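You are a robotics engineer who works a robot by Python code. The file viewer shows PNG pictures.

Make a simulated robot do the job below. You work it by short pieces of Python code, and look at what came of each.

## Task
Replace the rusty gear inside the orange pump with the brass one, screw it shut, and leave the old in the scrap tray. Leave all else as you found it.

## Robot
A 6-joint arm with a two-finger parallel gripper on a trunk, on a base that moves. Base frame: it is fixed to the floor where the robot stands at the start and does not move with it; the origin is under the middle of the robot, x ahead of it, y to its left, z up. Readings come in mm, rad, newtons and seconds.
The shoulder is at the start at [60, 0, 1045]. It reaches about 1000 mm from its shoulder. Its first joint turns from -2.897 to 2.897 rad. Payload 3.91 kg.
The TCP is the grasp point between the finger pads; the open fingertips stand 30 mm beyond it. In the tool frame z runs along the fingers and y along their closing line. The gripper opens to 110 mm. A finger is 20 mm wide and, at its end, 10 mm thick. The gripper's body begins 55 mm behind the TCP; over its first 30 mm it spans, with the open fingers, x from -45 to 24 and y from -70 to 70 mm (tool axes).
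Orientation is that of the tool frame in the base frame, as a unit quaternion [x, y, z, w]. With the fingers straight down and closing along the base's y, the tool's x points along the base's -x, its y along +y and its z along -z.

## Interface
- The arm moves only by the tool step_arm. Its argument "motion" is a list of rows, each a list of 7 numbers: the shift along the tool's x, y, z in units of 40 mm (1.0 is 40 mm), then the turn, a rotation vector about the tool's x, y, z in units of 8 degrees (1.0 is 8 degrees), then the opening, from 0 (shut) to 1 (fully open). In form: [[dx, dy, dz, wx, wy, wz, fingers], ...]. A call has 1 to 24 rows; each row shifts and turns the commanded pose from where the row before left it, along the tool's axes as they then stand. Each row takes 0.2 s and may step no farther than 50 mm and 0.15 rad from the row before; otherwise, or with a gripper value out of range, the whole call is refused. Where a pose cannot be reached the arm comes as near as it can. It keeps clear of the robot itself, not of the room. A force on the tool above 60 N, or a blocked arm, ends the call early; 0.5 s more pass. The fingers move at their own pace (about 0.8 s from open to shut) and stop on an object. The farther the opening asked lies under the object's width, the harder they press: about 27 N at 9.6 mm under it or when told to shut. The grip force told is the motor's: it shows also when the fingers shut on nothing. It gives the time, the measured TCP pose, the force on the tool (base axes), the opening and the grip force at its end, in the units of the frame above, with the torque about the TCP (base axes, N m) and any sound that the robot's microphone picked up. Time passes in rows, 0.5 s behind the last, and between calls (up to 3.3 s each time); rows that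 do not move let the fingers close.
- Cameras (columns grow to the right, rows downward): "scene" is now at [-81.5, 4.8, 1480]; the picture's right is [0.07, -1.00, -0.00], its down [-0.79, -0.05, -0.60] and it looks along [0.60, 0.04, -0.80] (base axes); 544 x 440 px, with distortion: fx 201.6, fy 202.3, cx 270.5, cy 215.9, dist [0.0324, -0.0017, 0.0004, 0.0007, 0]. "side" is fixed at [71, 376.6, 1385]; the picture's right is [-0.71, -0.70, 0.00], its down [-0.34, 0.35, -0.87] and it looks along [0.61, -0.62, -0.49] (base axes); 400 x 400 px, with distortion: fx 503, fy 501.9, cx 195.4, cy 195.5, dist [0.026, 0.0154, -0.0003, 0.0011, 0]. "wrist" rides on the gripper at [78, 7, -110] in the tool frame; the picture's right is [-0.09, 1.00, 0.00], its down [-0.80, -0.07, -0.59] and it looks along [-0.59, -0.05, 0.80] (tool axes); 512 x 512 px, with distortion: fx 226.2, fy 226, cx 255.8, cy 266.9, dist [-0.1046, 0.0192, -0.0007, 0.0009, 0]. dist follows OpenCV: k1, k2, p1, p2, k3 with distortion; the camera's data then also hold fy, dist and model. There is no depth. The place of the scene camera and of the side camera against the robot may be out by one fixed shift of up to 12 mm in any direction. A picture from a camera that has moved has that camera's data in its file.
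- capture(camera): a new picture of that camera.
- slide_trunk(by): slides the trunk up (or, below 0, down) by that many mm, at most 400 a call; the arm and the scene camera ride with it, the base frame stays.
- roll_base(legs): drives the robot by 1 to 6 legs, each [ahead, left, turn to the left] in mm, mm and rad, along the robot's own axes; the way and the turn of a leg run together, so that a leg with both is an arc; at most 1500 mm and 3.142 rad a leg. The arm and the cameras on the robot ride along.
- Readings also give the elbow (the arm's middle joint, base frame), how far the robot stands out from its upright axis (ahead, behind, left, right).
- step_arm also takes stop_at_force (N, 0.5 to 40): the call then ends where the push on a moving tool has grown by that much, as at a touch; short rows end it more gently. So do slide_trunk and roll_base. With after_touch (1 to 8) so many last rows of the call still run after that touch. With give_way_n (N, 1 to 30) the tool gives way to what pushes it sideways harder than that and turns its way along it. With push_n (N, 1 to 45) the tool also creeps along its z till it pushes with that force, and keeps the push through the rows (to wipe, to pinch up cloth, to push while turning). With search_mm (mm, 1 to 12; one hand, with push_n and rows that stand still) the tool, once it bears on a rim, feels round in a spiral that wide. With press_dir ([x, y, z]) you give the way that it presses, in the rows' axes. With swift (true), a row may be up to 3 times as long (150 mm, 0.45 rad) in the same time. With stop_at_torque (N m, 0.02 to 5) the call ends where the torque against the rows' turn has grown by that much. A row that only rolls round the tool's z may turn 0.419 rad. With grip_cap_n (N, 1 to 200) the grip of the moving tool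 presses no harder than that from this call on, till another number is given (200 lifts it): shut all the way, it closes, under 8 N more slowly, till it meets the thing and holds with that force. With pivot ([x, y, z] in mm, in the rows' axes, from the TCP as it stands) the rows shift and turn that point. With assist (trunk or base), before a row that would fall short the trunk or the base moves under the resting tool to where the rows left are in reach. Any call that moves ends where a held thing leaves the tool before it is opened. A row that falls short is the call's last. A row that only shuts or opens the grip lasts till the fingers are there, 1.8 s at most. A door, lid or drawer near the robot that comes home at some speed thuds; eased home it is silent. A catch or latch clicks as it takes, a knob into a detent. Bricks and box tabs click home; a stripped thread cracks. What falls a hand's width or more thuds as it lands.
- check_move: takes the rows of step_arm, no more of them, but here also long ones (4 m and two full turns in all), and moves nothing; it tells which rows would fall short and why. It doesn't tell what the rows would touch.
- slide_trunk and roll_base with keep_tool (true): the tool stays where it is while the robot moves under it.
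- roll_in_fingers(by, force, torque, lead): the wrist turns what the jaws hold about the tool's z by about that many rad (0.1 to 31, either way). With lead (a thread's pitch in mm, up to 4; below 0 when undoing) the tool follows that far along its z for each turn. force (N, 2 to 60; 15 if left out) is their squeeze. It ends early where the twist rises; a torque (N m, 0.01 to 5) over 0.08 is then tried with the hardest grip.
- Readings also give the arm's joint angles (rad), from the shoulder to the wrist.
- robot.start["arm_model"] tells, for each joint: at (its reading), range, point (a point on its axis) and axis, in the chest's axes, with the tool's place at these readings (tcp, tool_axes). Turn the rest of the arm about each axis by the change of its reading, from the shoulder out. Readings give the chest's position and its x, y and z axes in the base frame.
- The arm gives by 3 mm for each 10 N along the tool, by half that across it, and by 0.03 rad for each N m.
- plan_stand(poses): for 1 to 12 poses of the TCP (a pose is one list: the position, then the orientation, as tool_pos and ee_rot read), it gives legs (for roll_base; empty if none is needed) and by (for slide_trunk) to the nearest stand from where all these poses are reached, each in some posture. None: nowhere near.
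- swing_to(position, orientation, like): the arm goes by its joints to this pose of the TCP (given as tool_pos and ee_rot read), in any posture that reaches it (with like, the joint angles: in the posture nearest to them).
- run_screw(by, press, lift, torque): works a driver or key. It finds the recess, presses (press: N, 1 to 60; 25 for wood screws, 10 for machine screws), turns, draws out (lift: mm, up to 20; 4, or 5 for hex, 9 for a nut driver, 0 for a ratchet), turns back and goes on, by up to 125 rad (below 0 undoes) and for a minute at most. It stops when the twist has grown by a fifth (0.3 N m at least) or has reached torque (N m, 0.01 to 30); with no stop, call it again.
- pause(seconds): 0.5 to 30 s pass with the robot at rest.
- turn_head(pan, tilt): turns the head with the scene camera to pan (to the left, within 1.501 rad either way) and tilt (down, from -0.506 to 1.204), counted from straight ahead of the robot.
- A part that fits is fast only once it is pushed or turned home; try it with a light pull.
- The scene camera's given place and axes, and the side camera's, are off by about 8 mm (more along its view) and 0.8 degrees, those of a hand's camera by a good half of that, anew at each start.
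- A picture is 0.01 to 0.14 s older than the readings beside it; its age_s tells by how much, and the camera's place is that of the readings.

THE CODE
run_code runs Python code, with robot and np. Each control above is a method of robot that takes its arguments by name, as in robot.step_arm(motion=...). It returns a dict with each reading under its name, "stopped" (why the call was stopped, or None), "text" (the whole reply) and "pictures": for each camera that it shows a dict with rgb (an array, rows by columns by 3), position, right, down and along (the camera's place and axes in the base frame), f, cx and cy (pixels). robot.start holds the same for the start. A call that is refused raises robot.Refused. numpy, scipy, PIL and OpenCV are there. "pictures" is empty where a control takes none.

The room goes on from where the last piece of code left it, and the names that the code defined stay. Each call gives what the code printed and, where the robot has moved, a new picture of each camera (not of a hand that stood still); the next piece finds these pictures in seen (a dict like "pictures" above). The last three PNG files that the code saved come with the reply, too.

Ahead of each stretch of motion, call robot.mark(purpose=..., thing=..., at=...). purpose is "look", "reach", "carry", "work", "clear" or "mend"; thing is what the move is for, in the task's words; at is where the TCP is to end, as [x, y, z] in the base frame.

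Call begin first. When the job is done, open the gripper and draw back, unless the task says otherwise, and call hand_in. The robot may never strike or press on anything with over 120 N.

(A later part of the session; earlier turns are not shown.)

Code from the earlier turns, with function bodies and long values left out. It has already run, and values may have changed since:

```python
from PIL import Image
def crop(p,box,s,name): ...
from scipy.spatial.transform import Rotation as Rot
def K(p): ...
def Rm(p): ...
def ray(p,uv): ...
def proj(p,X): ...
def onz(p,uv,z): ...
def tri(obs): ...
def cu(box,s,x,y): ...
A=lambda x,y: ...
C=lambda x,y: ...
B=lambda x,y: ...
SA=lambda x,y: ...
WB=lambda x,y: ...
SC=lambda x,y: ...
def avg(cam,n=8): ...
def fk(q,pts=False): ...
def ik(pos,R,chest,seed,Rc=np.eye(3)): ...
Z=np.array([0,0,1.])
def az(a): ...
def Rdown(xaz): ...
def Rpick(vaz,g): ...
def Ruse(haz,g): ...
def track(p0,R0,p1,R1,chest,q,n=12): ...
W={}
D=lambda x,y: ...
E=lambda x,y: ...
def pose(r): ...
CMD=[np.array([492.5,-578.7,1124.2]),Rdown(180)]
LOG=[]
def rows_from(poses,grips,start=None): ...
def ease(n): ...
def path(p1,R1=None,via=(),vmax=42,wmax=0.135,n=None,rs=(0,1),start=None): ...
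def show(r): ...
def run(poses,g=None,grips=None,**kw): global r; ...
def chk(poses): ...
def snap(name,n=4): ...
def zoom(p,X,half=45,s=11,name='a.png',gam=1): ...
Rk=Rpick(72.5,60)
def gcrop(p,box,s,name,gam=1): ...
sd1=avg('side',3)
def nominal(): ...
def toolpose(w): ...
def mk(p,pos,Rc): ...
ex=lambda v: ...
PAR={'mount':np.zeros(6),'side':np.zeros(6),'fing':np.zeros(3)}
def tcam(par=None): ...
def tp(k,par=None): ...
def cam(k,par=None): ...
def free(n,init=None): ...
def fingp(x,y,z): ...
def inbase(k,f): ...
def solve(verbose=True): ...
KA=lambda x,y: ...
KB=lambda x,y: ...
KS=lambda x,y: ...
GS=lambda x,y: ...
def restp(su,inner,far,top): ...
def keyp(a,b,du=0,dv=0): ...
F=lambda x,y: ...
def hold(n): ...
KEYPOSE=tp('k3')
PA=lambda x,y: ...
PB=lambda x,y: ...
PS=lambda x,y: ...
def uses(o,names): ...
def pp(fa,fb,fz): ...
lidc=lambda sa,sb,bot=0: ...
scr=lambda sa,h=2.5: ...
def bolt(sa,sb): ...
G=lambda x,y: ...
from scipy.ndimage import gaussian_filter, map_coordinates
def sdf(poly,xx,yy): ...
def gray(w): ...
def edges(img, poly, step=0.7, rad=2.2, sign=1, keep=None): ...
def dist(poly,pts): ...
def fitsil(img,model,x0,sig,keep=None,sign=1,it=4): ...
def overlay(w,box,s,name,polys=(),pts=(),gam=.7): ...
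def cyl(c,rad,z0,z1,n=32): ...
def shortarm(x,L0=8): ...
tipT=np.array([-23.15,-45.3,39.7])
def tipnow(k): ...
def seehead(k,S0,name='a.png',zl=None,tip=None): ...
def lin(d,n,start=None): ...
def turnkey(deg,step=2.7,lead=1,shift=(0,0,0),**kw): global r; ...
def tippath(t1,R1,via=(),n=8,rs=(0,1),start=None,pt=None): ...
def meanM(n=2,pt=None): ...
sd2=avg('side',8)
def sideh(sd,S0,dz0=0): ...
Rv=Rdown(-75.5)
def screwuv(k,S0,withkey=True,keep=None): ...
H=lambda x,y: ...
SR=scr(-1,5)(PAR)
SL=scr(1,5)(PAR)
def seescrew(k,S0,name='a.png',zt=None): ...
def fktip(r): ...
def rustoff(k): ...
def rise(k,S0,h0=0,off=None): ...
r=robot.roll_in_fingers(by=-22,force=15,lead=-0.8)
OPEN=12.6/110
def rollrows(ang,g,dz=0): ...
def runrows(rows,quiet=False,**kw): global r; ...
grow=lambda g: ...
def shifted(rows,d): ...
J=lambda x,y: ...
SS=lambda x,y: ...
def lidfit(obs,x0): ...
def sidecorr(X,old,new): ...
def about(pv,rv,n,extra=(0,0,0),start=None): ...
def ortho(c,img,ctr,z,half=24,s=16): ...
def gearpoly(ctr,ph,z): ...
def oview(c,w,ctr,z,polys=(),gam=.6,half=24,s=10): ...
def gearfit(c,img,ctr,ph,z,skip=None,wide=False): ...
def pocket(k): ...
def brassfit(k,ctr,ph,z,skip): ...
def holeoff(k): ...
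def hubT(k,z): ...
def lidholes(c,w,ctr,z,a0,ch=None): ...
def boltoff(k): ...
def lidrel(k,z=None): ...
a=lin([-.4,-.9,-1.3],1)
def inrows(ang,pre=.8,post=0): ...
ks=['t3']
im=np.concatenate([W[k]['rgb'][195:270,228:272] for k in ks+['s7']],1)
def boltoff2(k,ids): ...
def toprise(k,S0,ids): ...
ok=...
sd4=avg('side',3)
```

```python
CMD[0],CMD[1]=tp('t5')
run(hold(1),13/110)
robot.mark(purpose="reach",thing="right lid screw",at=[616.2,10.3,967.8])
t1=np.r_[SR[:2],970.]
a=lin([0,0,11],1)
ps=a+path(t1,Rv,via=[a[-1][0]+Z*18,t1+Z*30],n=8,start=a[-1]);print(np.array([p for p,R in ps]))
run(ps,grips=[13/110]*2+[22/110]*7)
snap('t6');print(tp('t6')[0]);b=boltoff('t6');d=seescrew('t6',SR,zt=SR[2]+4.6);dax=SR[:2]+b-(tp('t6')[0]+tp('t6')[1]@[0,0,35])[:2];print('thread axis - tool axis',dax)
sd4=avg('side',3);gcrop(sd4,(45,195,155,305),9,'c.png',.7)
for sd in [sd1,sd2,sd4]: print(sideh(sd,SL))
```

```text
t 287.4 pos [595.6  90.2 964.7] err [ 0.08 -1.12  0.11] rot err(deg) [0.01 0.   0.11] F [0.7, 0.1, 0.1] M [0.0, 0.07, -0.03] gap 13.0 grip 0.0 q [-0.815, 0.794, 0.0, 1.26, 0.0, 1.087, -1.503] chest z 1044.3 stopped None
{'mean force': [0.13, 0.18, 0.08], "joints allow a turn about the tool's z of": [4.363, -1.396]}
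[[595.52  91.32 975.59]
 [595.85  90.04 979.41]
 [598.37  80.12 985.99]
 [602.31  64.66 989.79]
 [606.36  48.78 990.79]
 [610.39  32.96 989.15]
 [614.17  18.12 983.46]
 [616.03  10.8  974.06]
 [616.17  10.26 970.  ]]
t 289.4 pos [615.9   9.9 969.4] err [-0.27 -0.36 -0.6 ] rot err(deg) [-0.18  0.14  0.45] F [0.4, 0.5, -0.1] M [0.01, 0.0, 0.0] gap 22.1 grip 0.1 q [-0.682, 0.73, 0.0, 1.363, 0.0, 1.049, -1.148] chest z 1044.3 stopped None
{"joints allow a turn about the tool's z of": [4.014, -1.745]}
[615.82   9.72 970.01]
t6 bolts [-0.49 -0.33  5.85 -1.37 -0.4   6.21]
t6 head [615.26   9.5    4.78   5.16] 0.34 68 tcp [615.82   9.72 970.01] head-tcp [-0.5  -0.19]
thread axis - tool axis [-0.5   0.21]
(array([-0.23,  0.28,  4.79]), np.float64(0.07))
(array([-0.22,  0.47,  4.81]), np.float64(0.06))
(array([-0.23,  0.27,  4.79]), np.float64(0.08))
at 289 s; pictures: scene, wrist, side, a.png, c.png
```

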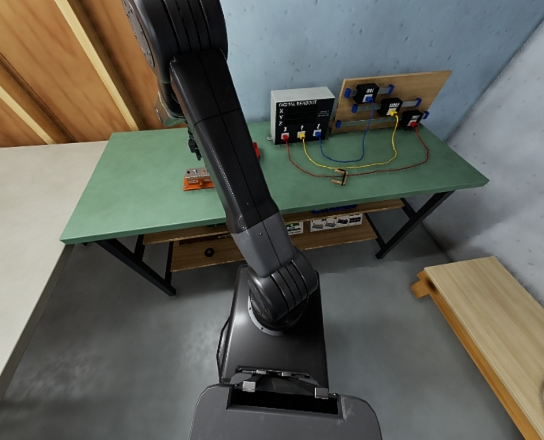

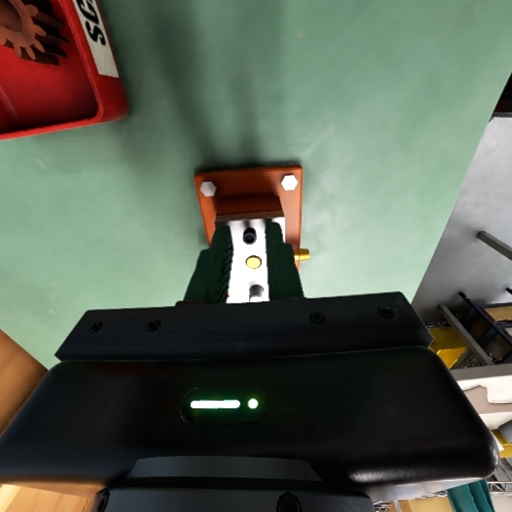

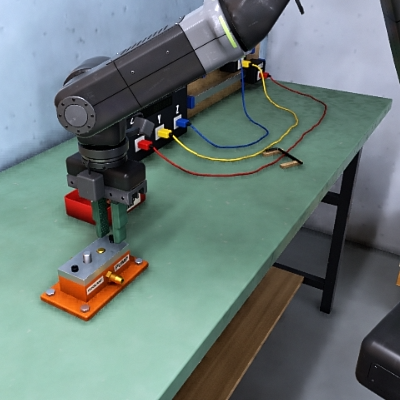

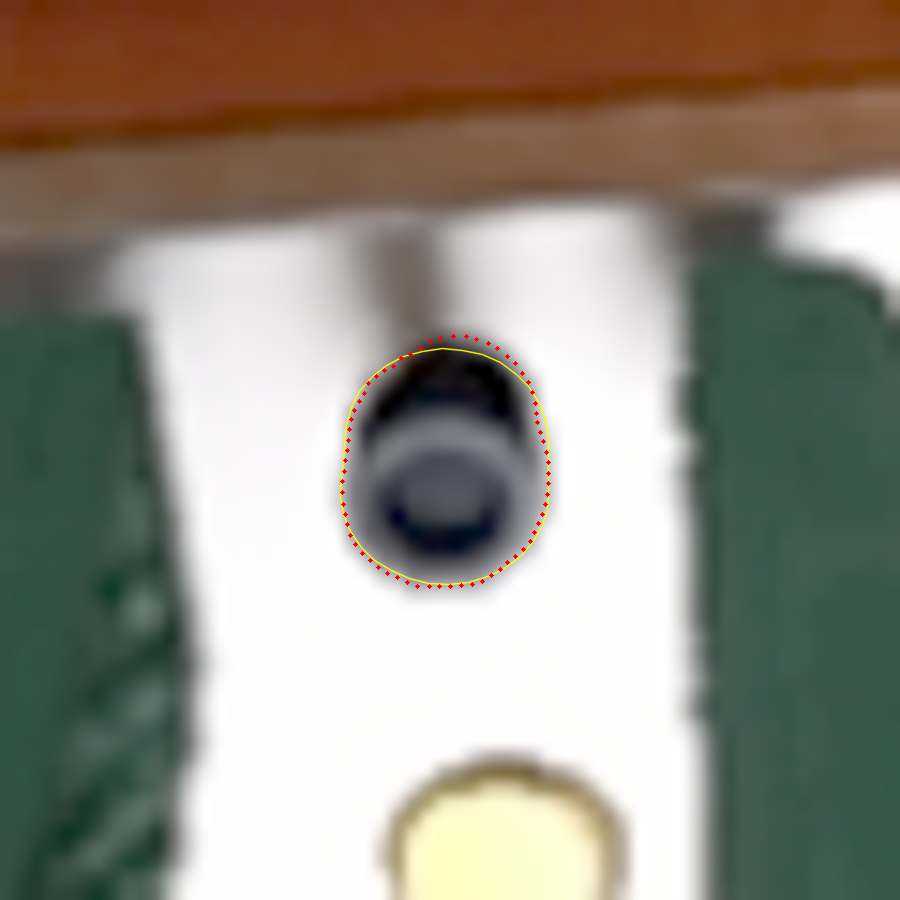

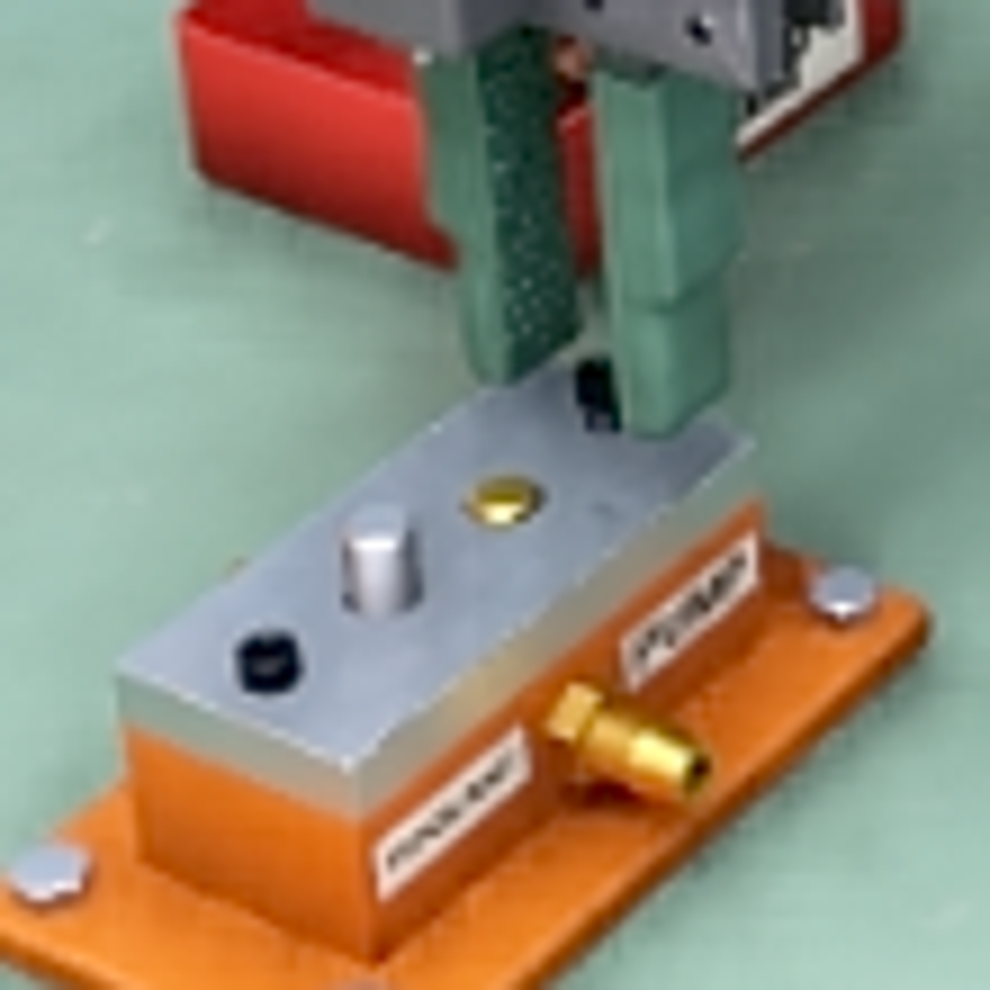

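```python
robot.mark(purpose="work",thing="screw in the right lid screw",at=[616.2,10.3,963.5])
CMD[0]=tp('t6')[0].copy()
a=lin([-.5,.1,-1.9],1);run(a+a,grips=[14/110,0],grip_cap_n=15)
ok=runrows(inrows(3.9,1.0),stop_at_torque=.12);tot=3.9
for i in range(6):
    if not ok: break
    up=.5 if r['tool_pos'][2]>964.2 else .9
    ok=runrows(grow(OPEN)+shifted(rollrows(-5.5,OPEN),[0,0,up])+grow(0))
    if not ok or np.linalg.norm(r['contact_force'])>7: break
    q6=r['joint angles'][6]
    ok=runrows(inrows(5.5,.95 if i<4 else .6),stop_at_torque=.12 if i<4 else .08);tot+=r['joint angles'][6]-q6
print('total',tot)
snap('t7');print(tp('t7')[0]);gcrop(W['t7'],(205,185,295,295),9,'b.png',.5)
sd4=avg('side',3);gcrop(sd4,(75,205,145,275),14,'c.png',.6)
```

```text
t 290.7 pos [615.6  11.4 966.6] err [ 0.28  1.58 -1.51] rot err(deg) [-0.07 -0.09  0.2 ] F [-0.3, 0.7, 0.3] M [-0.05, 0.01, 0.01] gap 8.9 grip 17.3 q [-0.684, 0.73, 0.0, 1.37, 0.0, 1.037, -1.145] chest z 1044.3 stopped None
{"joints allow a turn about the tool's z of": [4.014, -1.745]}
t 293.3 [617.0, 10.0, 967.5] F [-2.5, -2.4, 0.6] M [-0.11, 0.05, 0.03] gap 8.9 q6 2.752 None {}
t 298.0 [616.6, 10.4, 966.0] F [-0.2, -0.2, -0.4] M [0.01, 0.01, 0.01] gap 8.4 q6 -2.745 None {}
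t 301.4 [617.3, 11.2, 965.6] F [-0.4, 1.0, 0.1] M [0.05, -0.02, 0.0] gap 8.4 q6 2.758 None {}
t 305.9 [615.7, 11.7, 967.3] F [0.4, -0.1, 0.5] M [0.0, -0.04, 0.01] gap 8.9 q6 -2.747 None {}
t 309.5 [615.8, 9.9, 966.0] F [-2.6, -2.1, 0.2] M [-0.08, 0.08, -0.01] gap 8.8 q6 2.765 None {}
t 314.0 [616.0, 9.8, 966.3] F [2.3, 0.0, 0.5] M [-0.03, -0.06, 0.0] gap 9.0 q6 -2.742 None {}
t 317.8 [615.5, 9.6, 965.5] F [0.6, 1.2, 0.2] M [0.02, -0.01, 0.0] gap 8.9 q6 2.759 None {}
t 322.7 [615.7, 10.4, 966.8] F [0.2, 0.3, 3.2] M [-0.03, 0.02, -0.02] gap 8.8 q6 -2.744 None {}
t 326.2 [615.2, 11.0, 965.2] F [-0.9, 2.2, 2.1] M [0.1, -0.02, -0.01] gap 8.8 q6 2.759 None {}
t 330.5 [615.5, 10.9, 965.3] F [0.1, 0.6, -0.3] M [0.02, 0.03, 0.02] gap 8.4 q6 -2.751 None {}
t 333.9 [615.7, 9.8, 963.7] F [-2.3, -1.1, 0.5] M [-0.03, 0.05, 0.04] gap 7.9 q6 2.752 None {}
t 338.6 [616.1, 10.4, 967.0] F [0.3, 0.1, -0.5] M [0.0, 0.01, -0.03] gap 7.9 q6 -2.744 None {}
t 339.8 [617.7, 10.4, 966.5] F [1.1, 0.9, -0.1] M [-0.01, 0.02, 0.04] gap 8.3 q6 -2.128 stopped in row 4: the torque grew by the amount asked; the commanded pose is now the measured one {'stopped in row 4': 'the torque grew by the amount asked; the commanded pose is now the measured one'}
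total 32.038000000000004
[617.41  10.36 966.25]
at 340 s; pictures: scene, wrist, side, b.png, c.png
```

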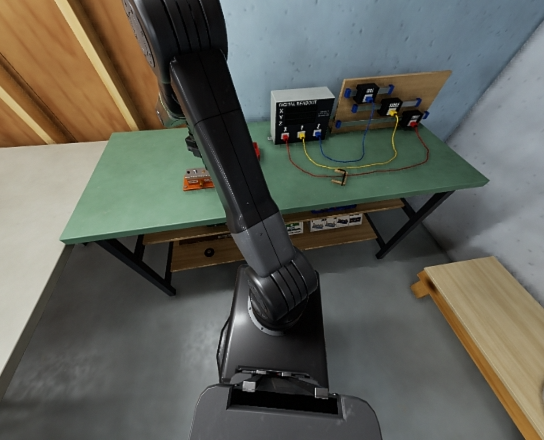

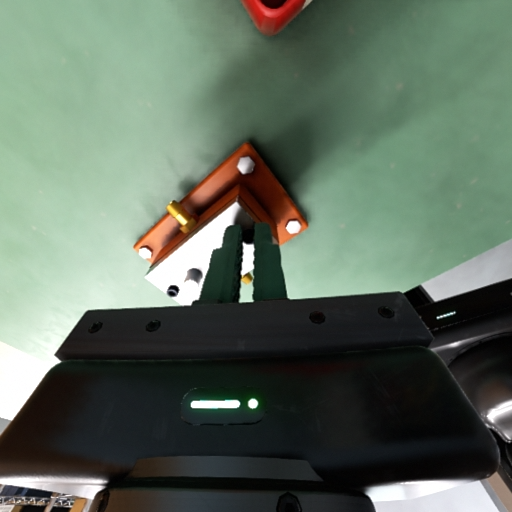

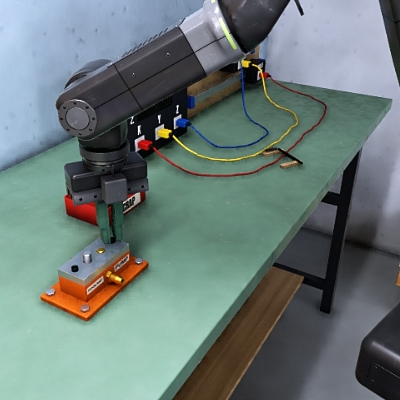

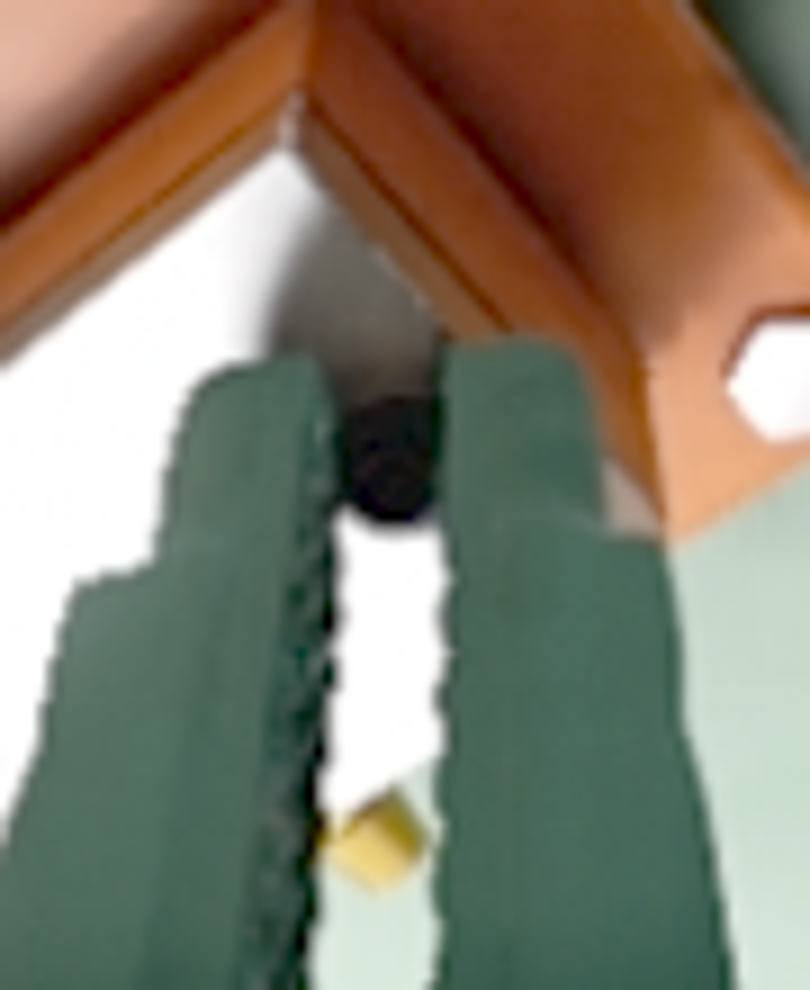

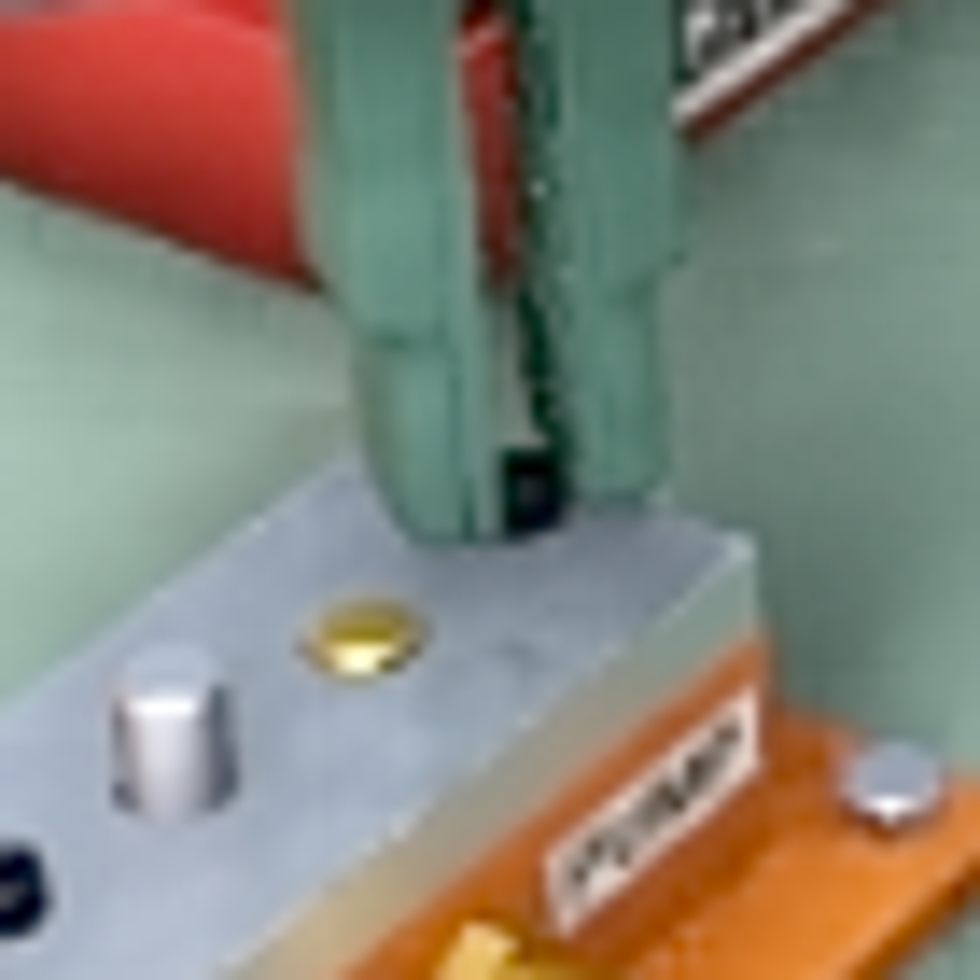

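```python
CMD[0],CMD[1]=tp('t7')
run(hold(1),16/110)
robot.mark(purpose="reach",thing="hex key",at=list(map(float,KEYPOSE[0])))
t1=KEYPOSE[0]+Z*20
ps=path(t1,Rk,via=[CMD[0]+Z*90,t1+Z*130],n=19,rs=(.06,.92))
run(ps,grips=[16/110]*3+[103/110]*16,grip_cap_n=200)
snap('k7');print(tp('k7')[0]-KEYPOSE[0],np.degrees(Rot.from_matrix(tp('k7')[1]@KEYPOSE[1].T).as_rotvec()))
c=cam('k7')
pts=[f(PAR) for f in [restp(a_,b_,c_,1) for a_ in (-1,1) for b_ in (0,1) for c_ in (0,1)]+[keyp(0,0),keyp(1,1),keyp(1,0,1.5,1.5)]]
overlay(W['k7'],(160,165,340,265),6,'a.png',[],proj(c,pts))
sd4=avg('side',4);gcrop(sd4,(35,230,155,325),8,'c.png',.7)
for sd in [sd1,sd2,sd4]: print(sideh(sd,SL),sideh(sd,SR))
```

```text
t 340.3 pos [617.6  10.3 966.5] err [ 0.19 -0.06  0.25] rot err(deg) [-0.09  0.07 -0.34] F [0.5, 0.6, -0.1] M [0.0, 0.0, 0.0] gap 16.2 grip 0.2 q [-0.681, 0.733, 0.0, 1.37, 0.0, 1.033, -2.121] chest z 1045.8 stopped None
{'mean force': [0.52, 0.46, -0.16], "joints allow a turn about the tool's z of": [5.061, -0.873]}
t 345.2 pos [ 658.9 -537.4  932.3] err [-2.43 -0.32  0.16] rot err(deg) [-0.07  0.09 -0.07] F [0.5, -0.8, -0.5] M [0.03, 0.01, 0.03] gap 103.0 grip 0.0 q [0.555, 0.897, 0.0, 1.161, 0.532, 1.267, -2.028] chest z 1044.5 stopped None
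{"joints allow a turn about the tool's z of": [4.887, -0.873]}
[-3.04 -0.8  20.13] [-0.06 -0.1  -0.31]
(array([-0.23,  0.28,  4.79]), np.float64(0.07)) (array([-0.1 , -0.02,  4.86]), np.float64(0.08))
(array([-0.22,  0.47,  4.81]), np.float64(0.06)) (array([-0.1 ,  0.07,  4.83]), np.float64(0.08))
(array([-0.23,  0.28,  4.79]), np.float64(0.07)) (array([-0.1 , -0.01,  4.82]), np.float64(0.08))
at 345 s; pictures: scene, wrist, side, a.png, c.png
```

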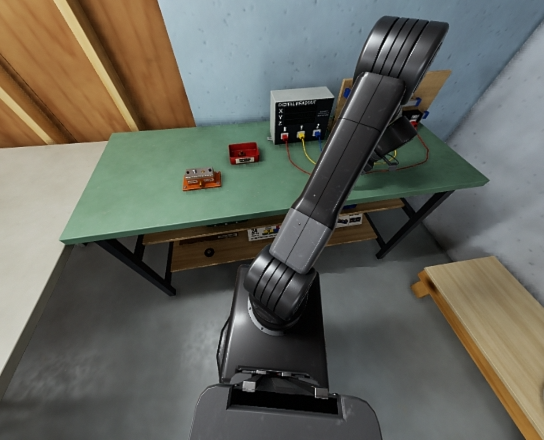

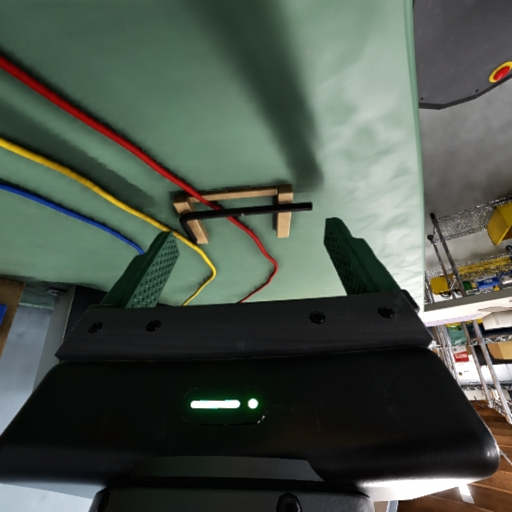

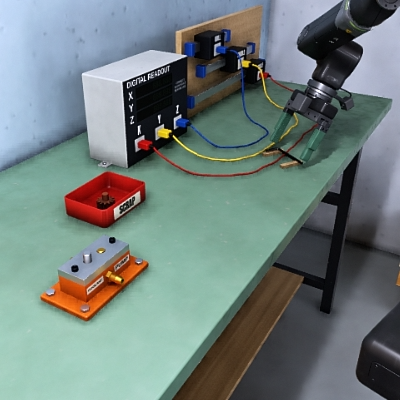

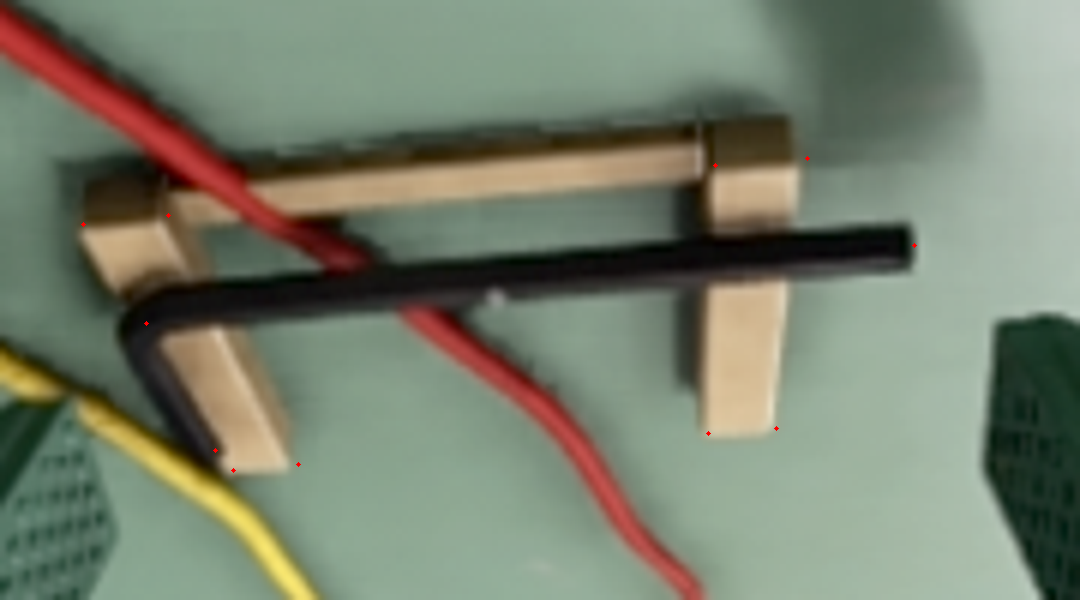

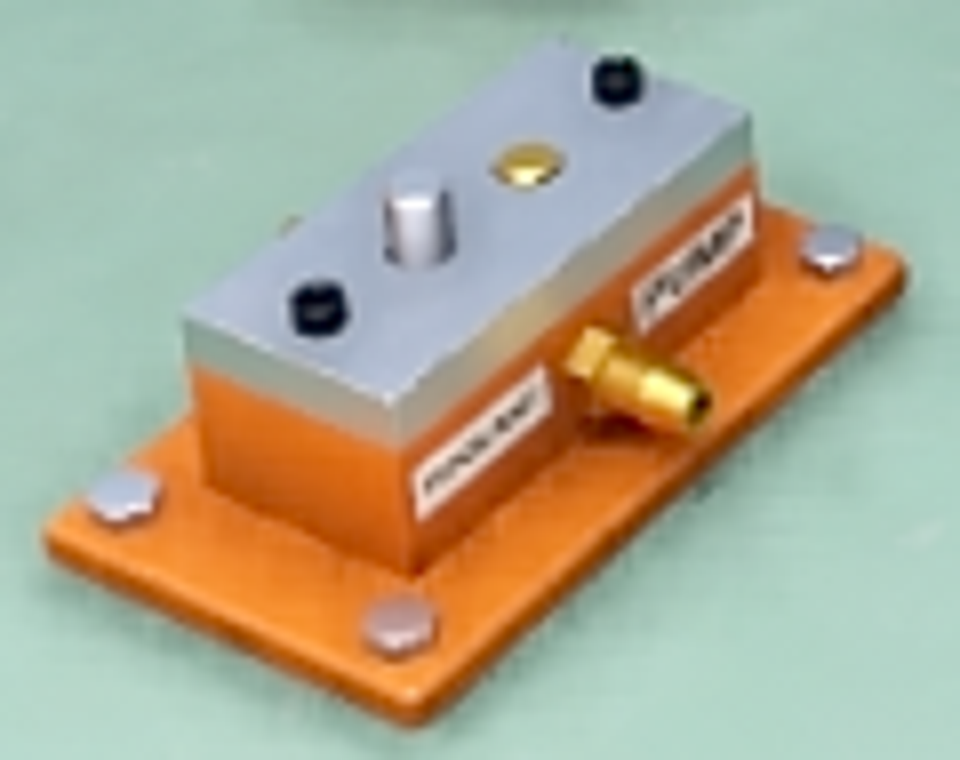

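```python
CMD[0]=tp('k7')[0].copy()
t1=KEYPOSE[0]+np.array([-.3,.3,.2])
a=path(t1+Z*2,via=[t1+Z*12],n=4);a+=lin([0,0,-2],2,a[-1])
run(a,103/110)
snap('k8');dd=KEYPOSE[0]-tp('k8')[0];print(dd)
if np.linalg.norm(dd)<1.8:
    run(hold(1),0);snap('k9')
    im=np.concatenate([W[k]['rgb'][195:275,160:340] for k in ['k3','k9']],0)
else: im=np.concatenate([W[k]['rgb'][195:275,160:340] for k in ['k3','k8']],0)
Image.fromarray((255*(im/255)**.7).astype(np.uint8)).resize((180*6,160*6),Image.BICUBIC).save('a.png')
```

```text
t 346.5 pos [ 661.9 -536.5  911.3] err [ 0.87  0.28 -1.04] rot err(deg) [-0.07 -0.05 -0.2 ] F [0.0, 0.0, 0.5] M [0.02, -0.02, -0.02] gap 103.0 grip 0.1 q [0.552, 0.929, 0.0, 1.162, 0.538, 1.237, -2.042] chest z 1044.5 stopped None
{"joints allow a turn about the tool's z of": [5.061, -0.873]}
[ 0.06 -0.58  0.08]
t 347.6 pos [ 661.5 -535.1  912.1] err [ 0.47  1.68 -0.24] rot err(deg) [ 0.2   0.01 -0.26] F [-0.8, 0.3, -0.6] M [-0.01, -0.04, -0.03] gap 93.6 grip 27.1 q [0.552, 0.932, 0.0, 1.159, 0.539, 1.241, -2.04] chest z 1044.5 stopped None
{'mean force': [-0.2, 0.24, 0.22], "joints allow a turn about the tool's z of": [5.061, -0.873]}
at 348 s; pictures: scene, wrist, side, a.png
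```

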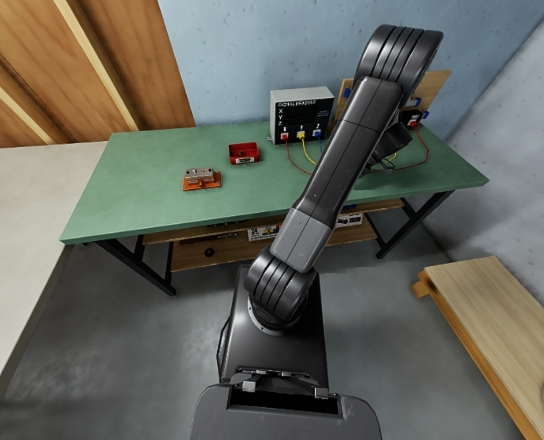

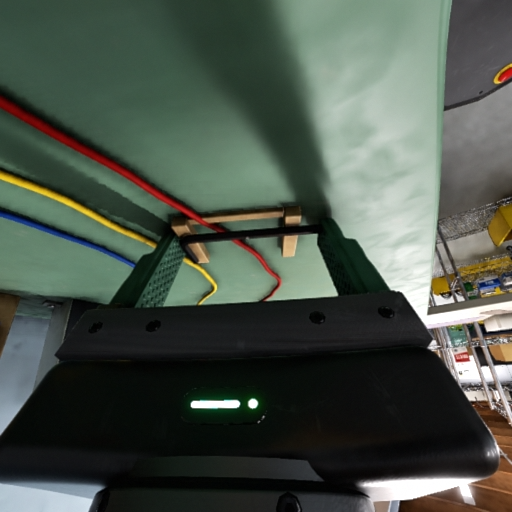

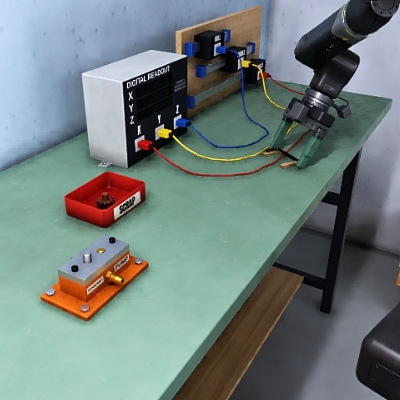

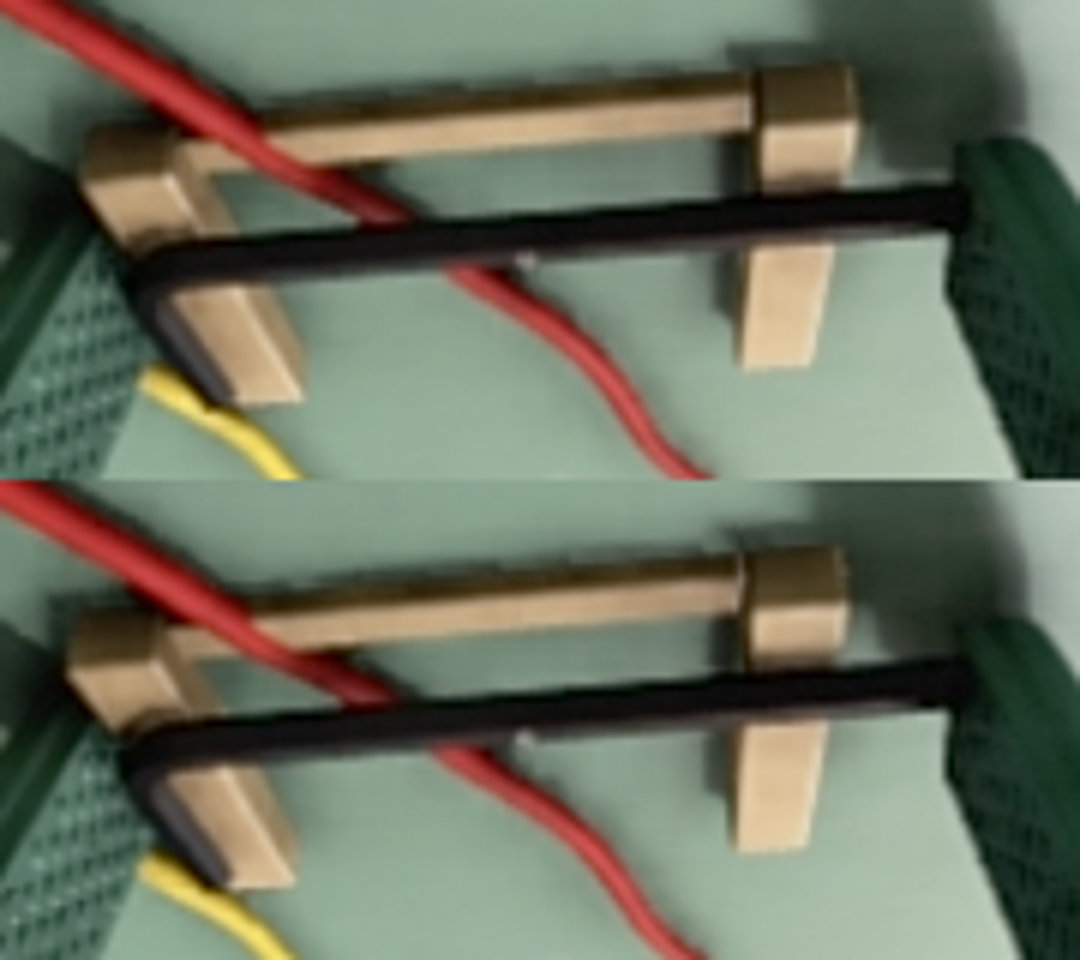

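```python
CMD[0]=tp('k9')[0].copy()
R2=Ruse(-15,60);SRk=np.array([616.6,9.9,935.7]);SLk=np.array([595.7,92.,935.7])
robot.mark(purpose="carry",thing="hex key to the right lid screw",at=list(map(float,SRk-R2@tipT)))
p2=SRk+Z*16-az(-15)*6-R2@tipT
a=lin([0,0,12],1)
ps=a+path(p2,R2,via=[a[-1][0]+Z*110,p2+Z*90],n=22,rs=(.02,.98),start=a[-1]);chk(ps)
run(ps,0)
snap('q1');g=gray(W['q1']);tc=tcam()
m2=lambda x:proj(tc,shortarm(x))
for k in ['p1','q1']:
    xk,e2,sd=fitsil(gray(W[k]),m2,[4.6,-44.85,24,60,32,4.7,0,0],[.5,1,.5,1,3,.2,.1,1],keep=lambda q:q[1]>253 or (q[1]>247 and q[0]>190));print(k,'key',xk,sd,shortarm(xk)[6:].mean(0))
overlay(W['q1'],(172,232,222,282),18,'a.png',[m2(xk)],e2,.5);print(tipnow('q1'))
```

```text
23 every row is in reach
t 353.2 pos [577.8 -27.5 990.9] err [ 0.75 -1.1  -0.7 ] rot err(deg) [-0.03  0.2  -0.3 ] F [0.1, 0.0, -0.3] M [-0.01, 0.01, 0.0] gap 93.6 grip 26.6 q [-0.845, 0.658, 0.0, 2.053, -1.749, 0.906, -0.497] chest z 1044.2 stopped None
{"joints allow a turn about the tool's z of": [3.491, -2.443]}
p1 key [  4.52 -45.66  23.87  60.18  32.24   4.76   0.    -0.05] 0.07169341114940808 [-23.45 -45.69  39.9 ]
q1 key [  4.51 -46.28  23.83  59.88  31.92   4.8   -0.     0.34] 0.2321040763502336 [-23.1  -46.1   39.85]
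[611.17  10.57 951.1 ]
at 353 s; pictures: scene, wrist, side, a.png
```

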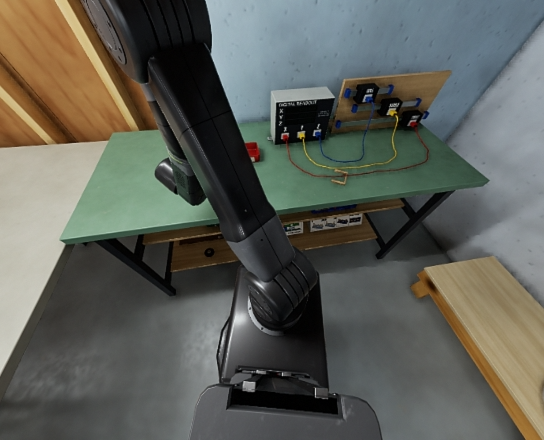

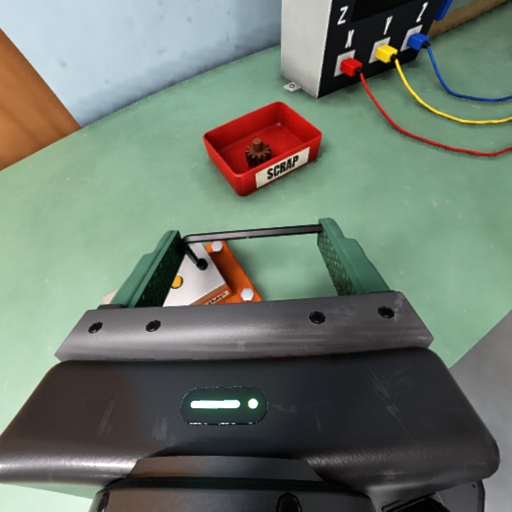

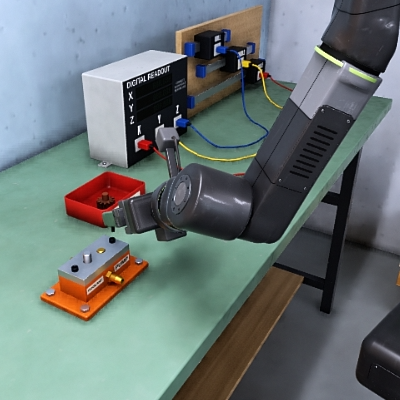

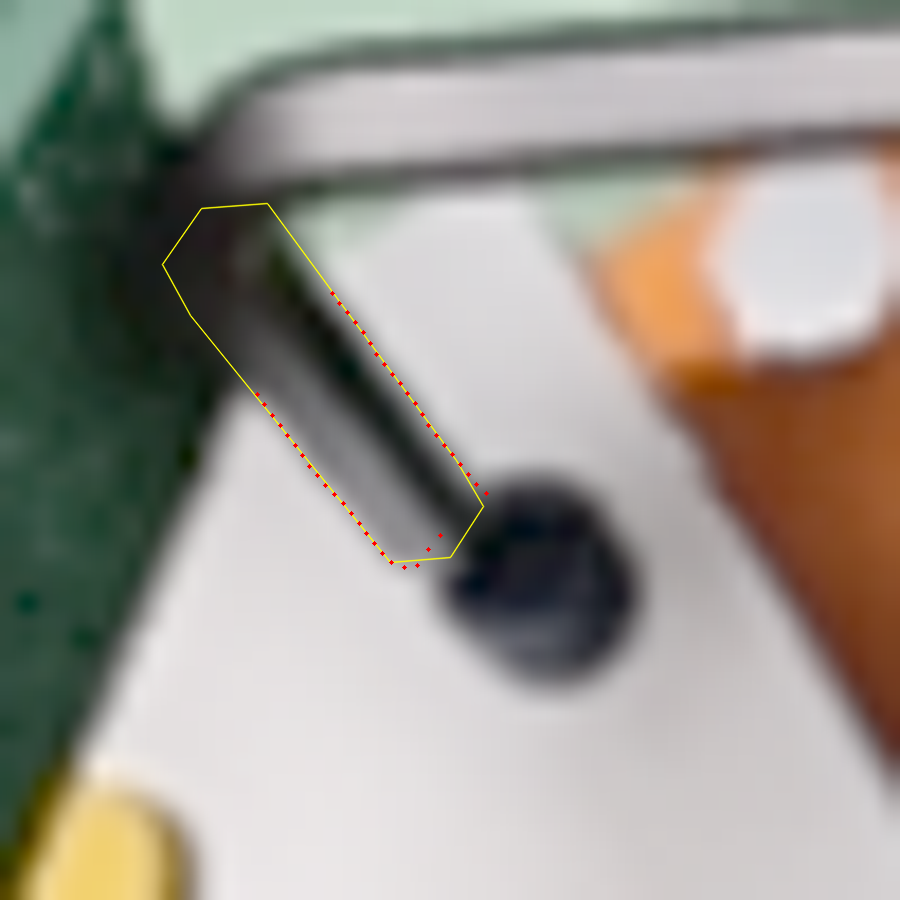

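```python
XK=np.array([4.52,-45.8,23.87,60.15,32.2,4.76,0,0]);tipT=np.array([-23.15,-45.7,39.7])
CMD[0]=tp('q1')[0].copy()
robot.mark(purpose="work",thing="tighten the right lid screw with the hex key",at=list(map(float,SRk-Z*2.7-Ruse(-55,60)@tipT)))
def touchhead(k,S0,nm):
    d=seehead(k,S0);h=tipnow(k)[2]-S0[2]
    if h>6:
        t1=CMD[0]+d-Z*(h-3);run(path(t1,via=[t1+Z*6],n=3),0);snap(nm+'a');k=nm+'a';d=seehead(k,S0);h=tipnow(k)[2]-S0[2]
    a=lin(d-Z*max(h-2,0),1);ps=a+lin(-Z*6,12,a[-1])
    run(ps,0,stop_at_force=3)
    snap(nm);CMD[0],CMD[1]=tp(nm)[0].copy(),LOG[-1][2].copy()
    print('assuming contact on top:');d=seehead(nm,np.r_[S0[:2],tipnow(nm)[2]]);seehead(nm,S0);return d
d=touchhead('q1',SRk,'q2')
```

```text
q1 head [615.79  10.27   4.61   5.15] 0.11 41 tip [611.28  10.96 951.1 ] head-tip [ 4.51 -0.69] height 15.400328654082386
t 354.1 pos [583.8 -27.5 978.6] err [ 1.9   0.37 -0.06] rot err(deg) [-0.09  0.21 -0.2 ] F [-0.6, -0.9, -0.3] M [0.03, 0.01, 0.01] gap 93.6 grip 26.6 q [-0.827, 0.689, 0.0, 2.046, -1.787, 0.904, -0.463] chest z 1044.2 stopped None
{"joints allow a turn about the tool's z of": [3.316, -2.443]}
q2a head [616.14  10.44   4.58   5.15] 0.19 41 tip [617.21  10.47 939.29] head-tip [-1.07 -0.03] height 3.593050528431718
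t 356.5 pos [582.5 -26.2 974. ] err [1.67 1.7  2.93] rot err(deg) [-0.09  0.21 -0.2 ] F [-0.1, -0.4, -0.4] M [0.02, 0.02, -0.01] gap 93.6 grip 26.9 q [-0.827, 0.7, 0.0, 2.049, -1.796, 0.908, -0.447] chest z 1044.1 stopped stopped in row 9: the force on the tool changed by as much as was asked; the commanded pose now lies on the row's line, as far along as the tool got
{"joints allow a turn about the tool's z of": [3.316, -2.443], 'stopped in row 9': "the force on the tool changed by as much as was asked; the commanded pose now lies on the row's line, as far along as the tool got"}
assuming contact on top:
q2 head [616.75  11.48   4.65   5.16] 0.19 42 tip [616.16  11.45 934.72] head-tip [0.59 0.03] height 0.0
q2 head [616.22  11.28   4.62   5.15] 0.19 42 tip [616.16  11.45 934.72] head-tip [ 0.06 -0.18] height -0.9757230727326487
at 356 s; pictures: scene, wrist, side, a.png
```

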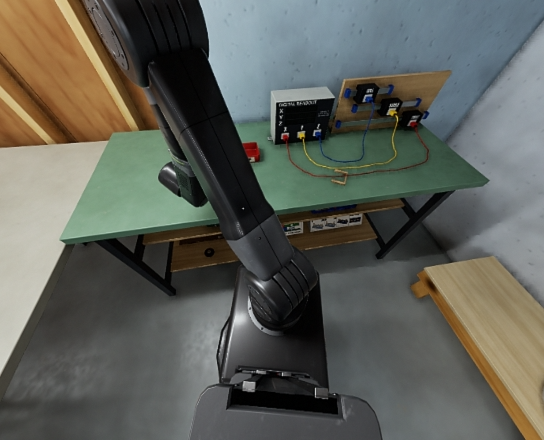

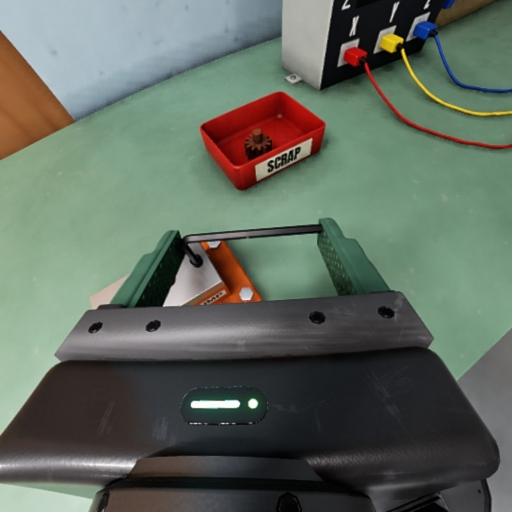

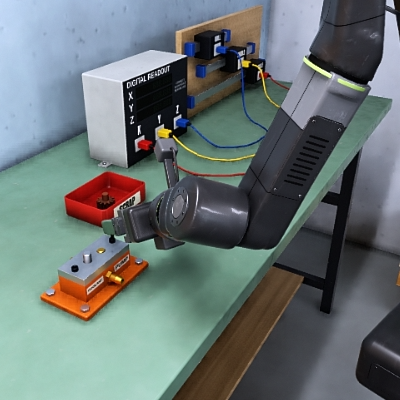

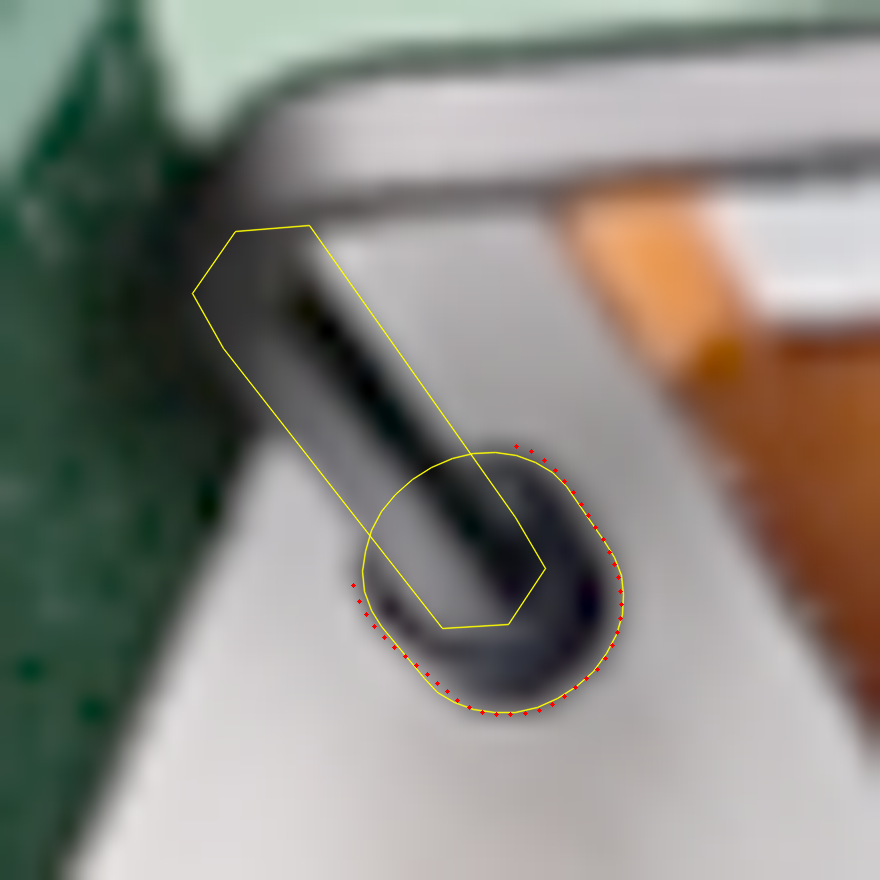

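```python
for i in range(3):
    turnkey(-24,step=1.0,push_n=5,stop_at_torque=.15,lead=0)
    if r['stopped']: break
snap('q3');d=seehead('q3',SRk)
```

```text
t 361.7 pos [569.  -10.2 974.2] err [-0.7  -0.59 -0.54] rot err(deg) [ 0.04 -0.23 -0.49] F [-0.2, -1.3, 4.6] M [0.06, -0.21, -0.01] gap 93.6 grip 27.0 q [-0.998, 0.796, 0.0, 1.806, -1.196, 1.183, -0.578] chest z 1044.2 stopped None
{"joints allow a turn about the tool's z of": [3.491, -2.443]}
turned -24 heading -39.4 tip [615.82  10.59 934.5 ] M about tip [ 0.02 -0.    0.05]
t 367.0 pos [565.1  10.2 974.9] err [-0.01 -0.92  0.16] rot err(deg) [-0.33 -0.1  -0.55] F [-0.9, -0.8, 6.0] M [-0.02, -0.25, -0.05] gap 93.6 grip 27.2 q [-1.019, 0.92, 0.0, 1.487, -0.831, 1.511, -0.606] chest z 1044.2 stopped None
{"joints allow a turn about the tool's z of": [3.491, -2.269]}
turned -24 heading -63.6 tip [616.25   9.9  935.09] M about tip [ 0.01  0.02 -0.01]
t 372.2 pos [569.9  31.5 974.2] err [ 0.55 -0.43 -0.54] rot err(deg) [-0.2  -0.19 -0.56] F [-0.2, -0.6, 3.5] M [-0.07, -0.19, -0.03] gap 93.6 grip 27.3 q [-0.967, 1.047, 0.0, 1.159, -0.572, 1.834, -0.522] chest z 1043.3 stopped None
{"joints allow a turn about the tool's z of": [3.491, -2.443]}
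turned -24 heading -87.5 tip [616.66  10.52 934.52] M about tip [ 0.03 -0.03  0.  ]
q3 head [617.3    9.46   4.74   5.15] 0.12 43 tip [616.69  10.52 935.4 ] head-tip [ 0.62 -1.06] height -0.2990187003921392
at 372 s; pictures: scene, wrist, side, a.png
```

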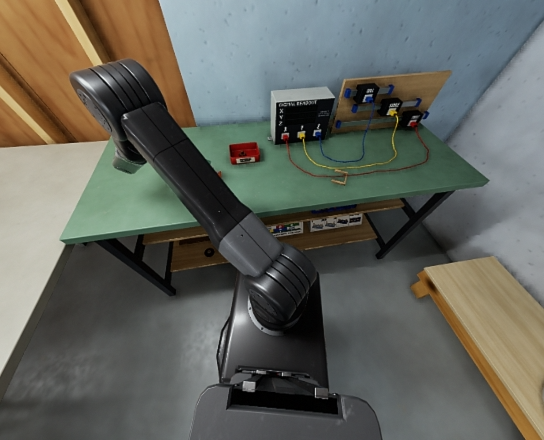

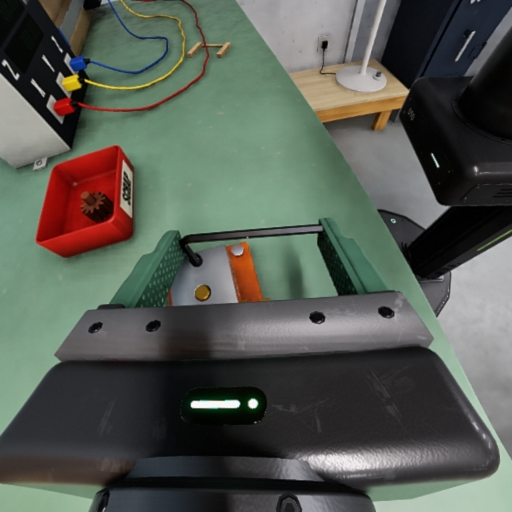

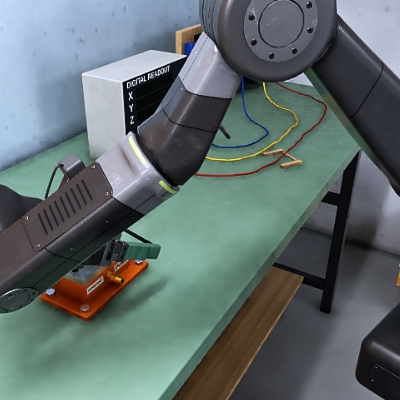

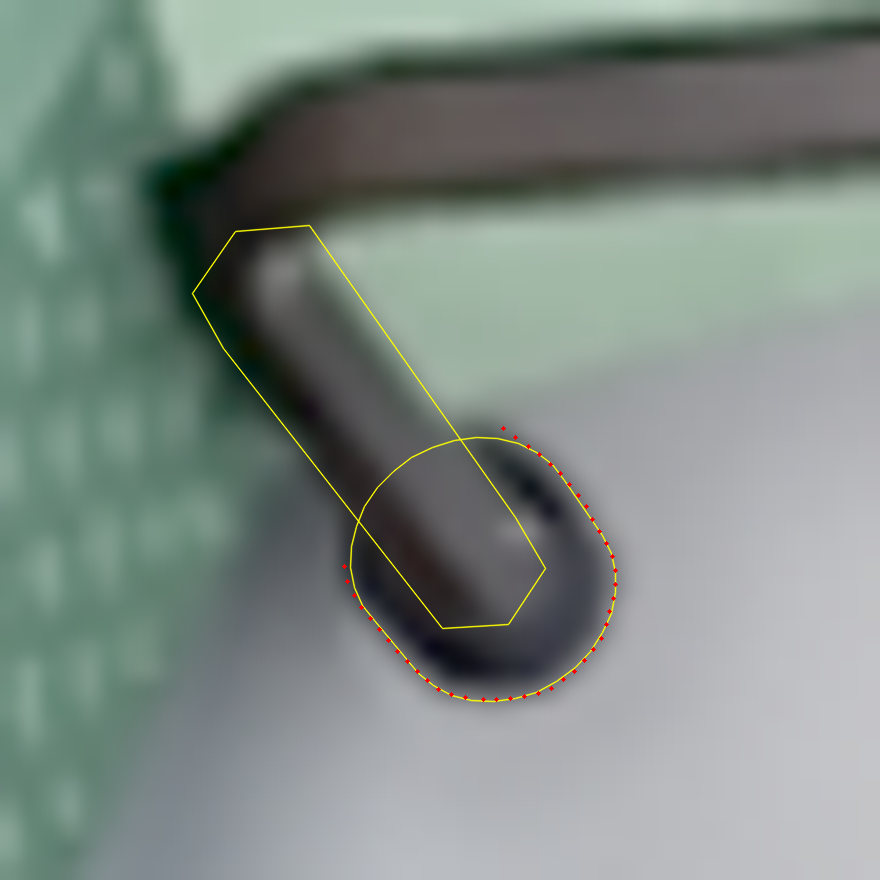

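```python
robot.mark(purpose="mend",thing="re-centre the hex key on the right lid screw",at=[570.6,30.3,972.])
def ontop(k,S0): return seehead(k,np.r_[S0[:2],tipnow(k)[2]])
print('p3 ref');ontop('p3',SRk)
d=ontop('q3',SRk)
CMD[0]=tp('q3')[0].copy()
a=lin([0,0,1.3],1);a+=lin(d,2,a[-1]);a+=lin([0,0,-1.0],2,a[-1])
run(a,0)
snap('q4');d=ontop('q4',SRk)
```

```text
p3 ref
p3 head [616.47  10.66   4.72   5.15] 0.07 43 tip [616.72  10.48 935.23] head-tip [-0.24  0.18] height 0.0
q3 head [617.42   9.32   4.75   5.15] 0.12 43 tip [616.69  10.52 935.4 ] head-tip [ 0.73 -1.2 ] height 0.0
t 373.2 pos [570.5  29.2 974.6] err [-0.07 -1.07 -0.68] rot err(deg) [-0.09  0.07 -0.61] F [-0.5, -0.6, -0.1] M [-0.03, -0.01, -0.06] gap 93.6 grip 26.9 q [-0.962, 1.045, 0.0, 1.162, -0.574, 1.831, -0.527] chest z 1043.3 stopped None
{"joints allow a turn about the tool's z of": [3.491, -2.443]}
q4 head [617.09   8.75   4.75   5.15] 0.07 43 tip [617.28   8.67 934.47] head-tip [-0.2   0.08] height 0.0
at 373 s; pictures: scene, wrist, side, a.png
```

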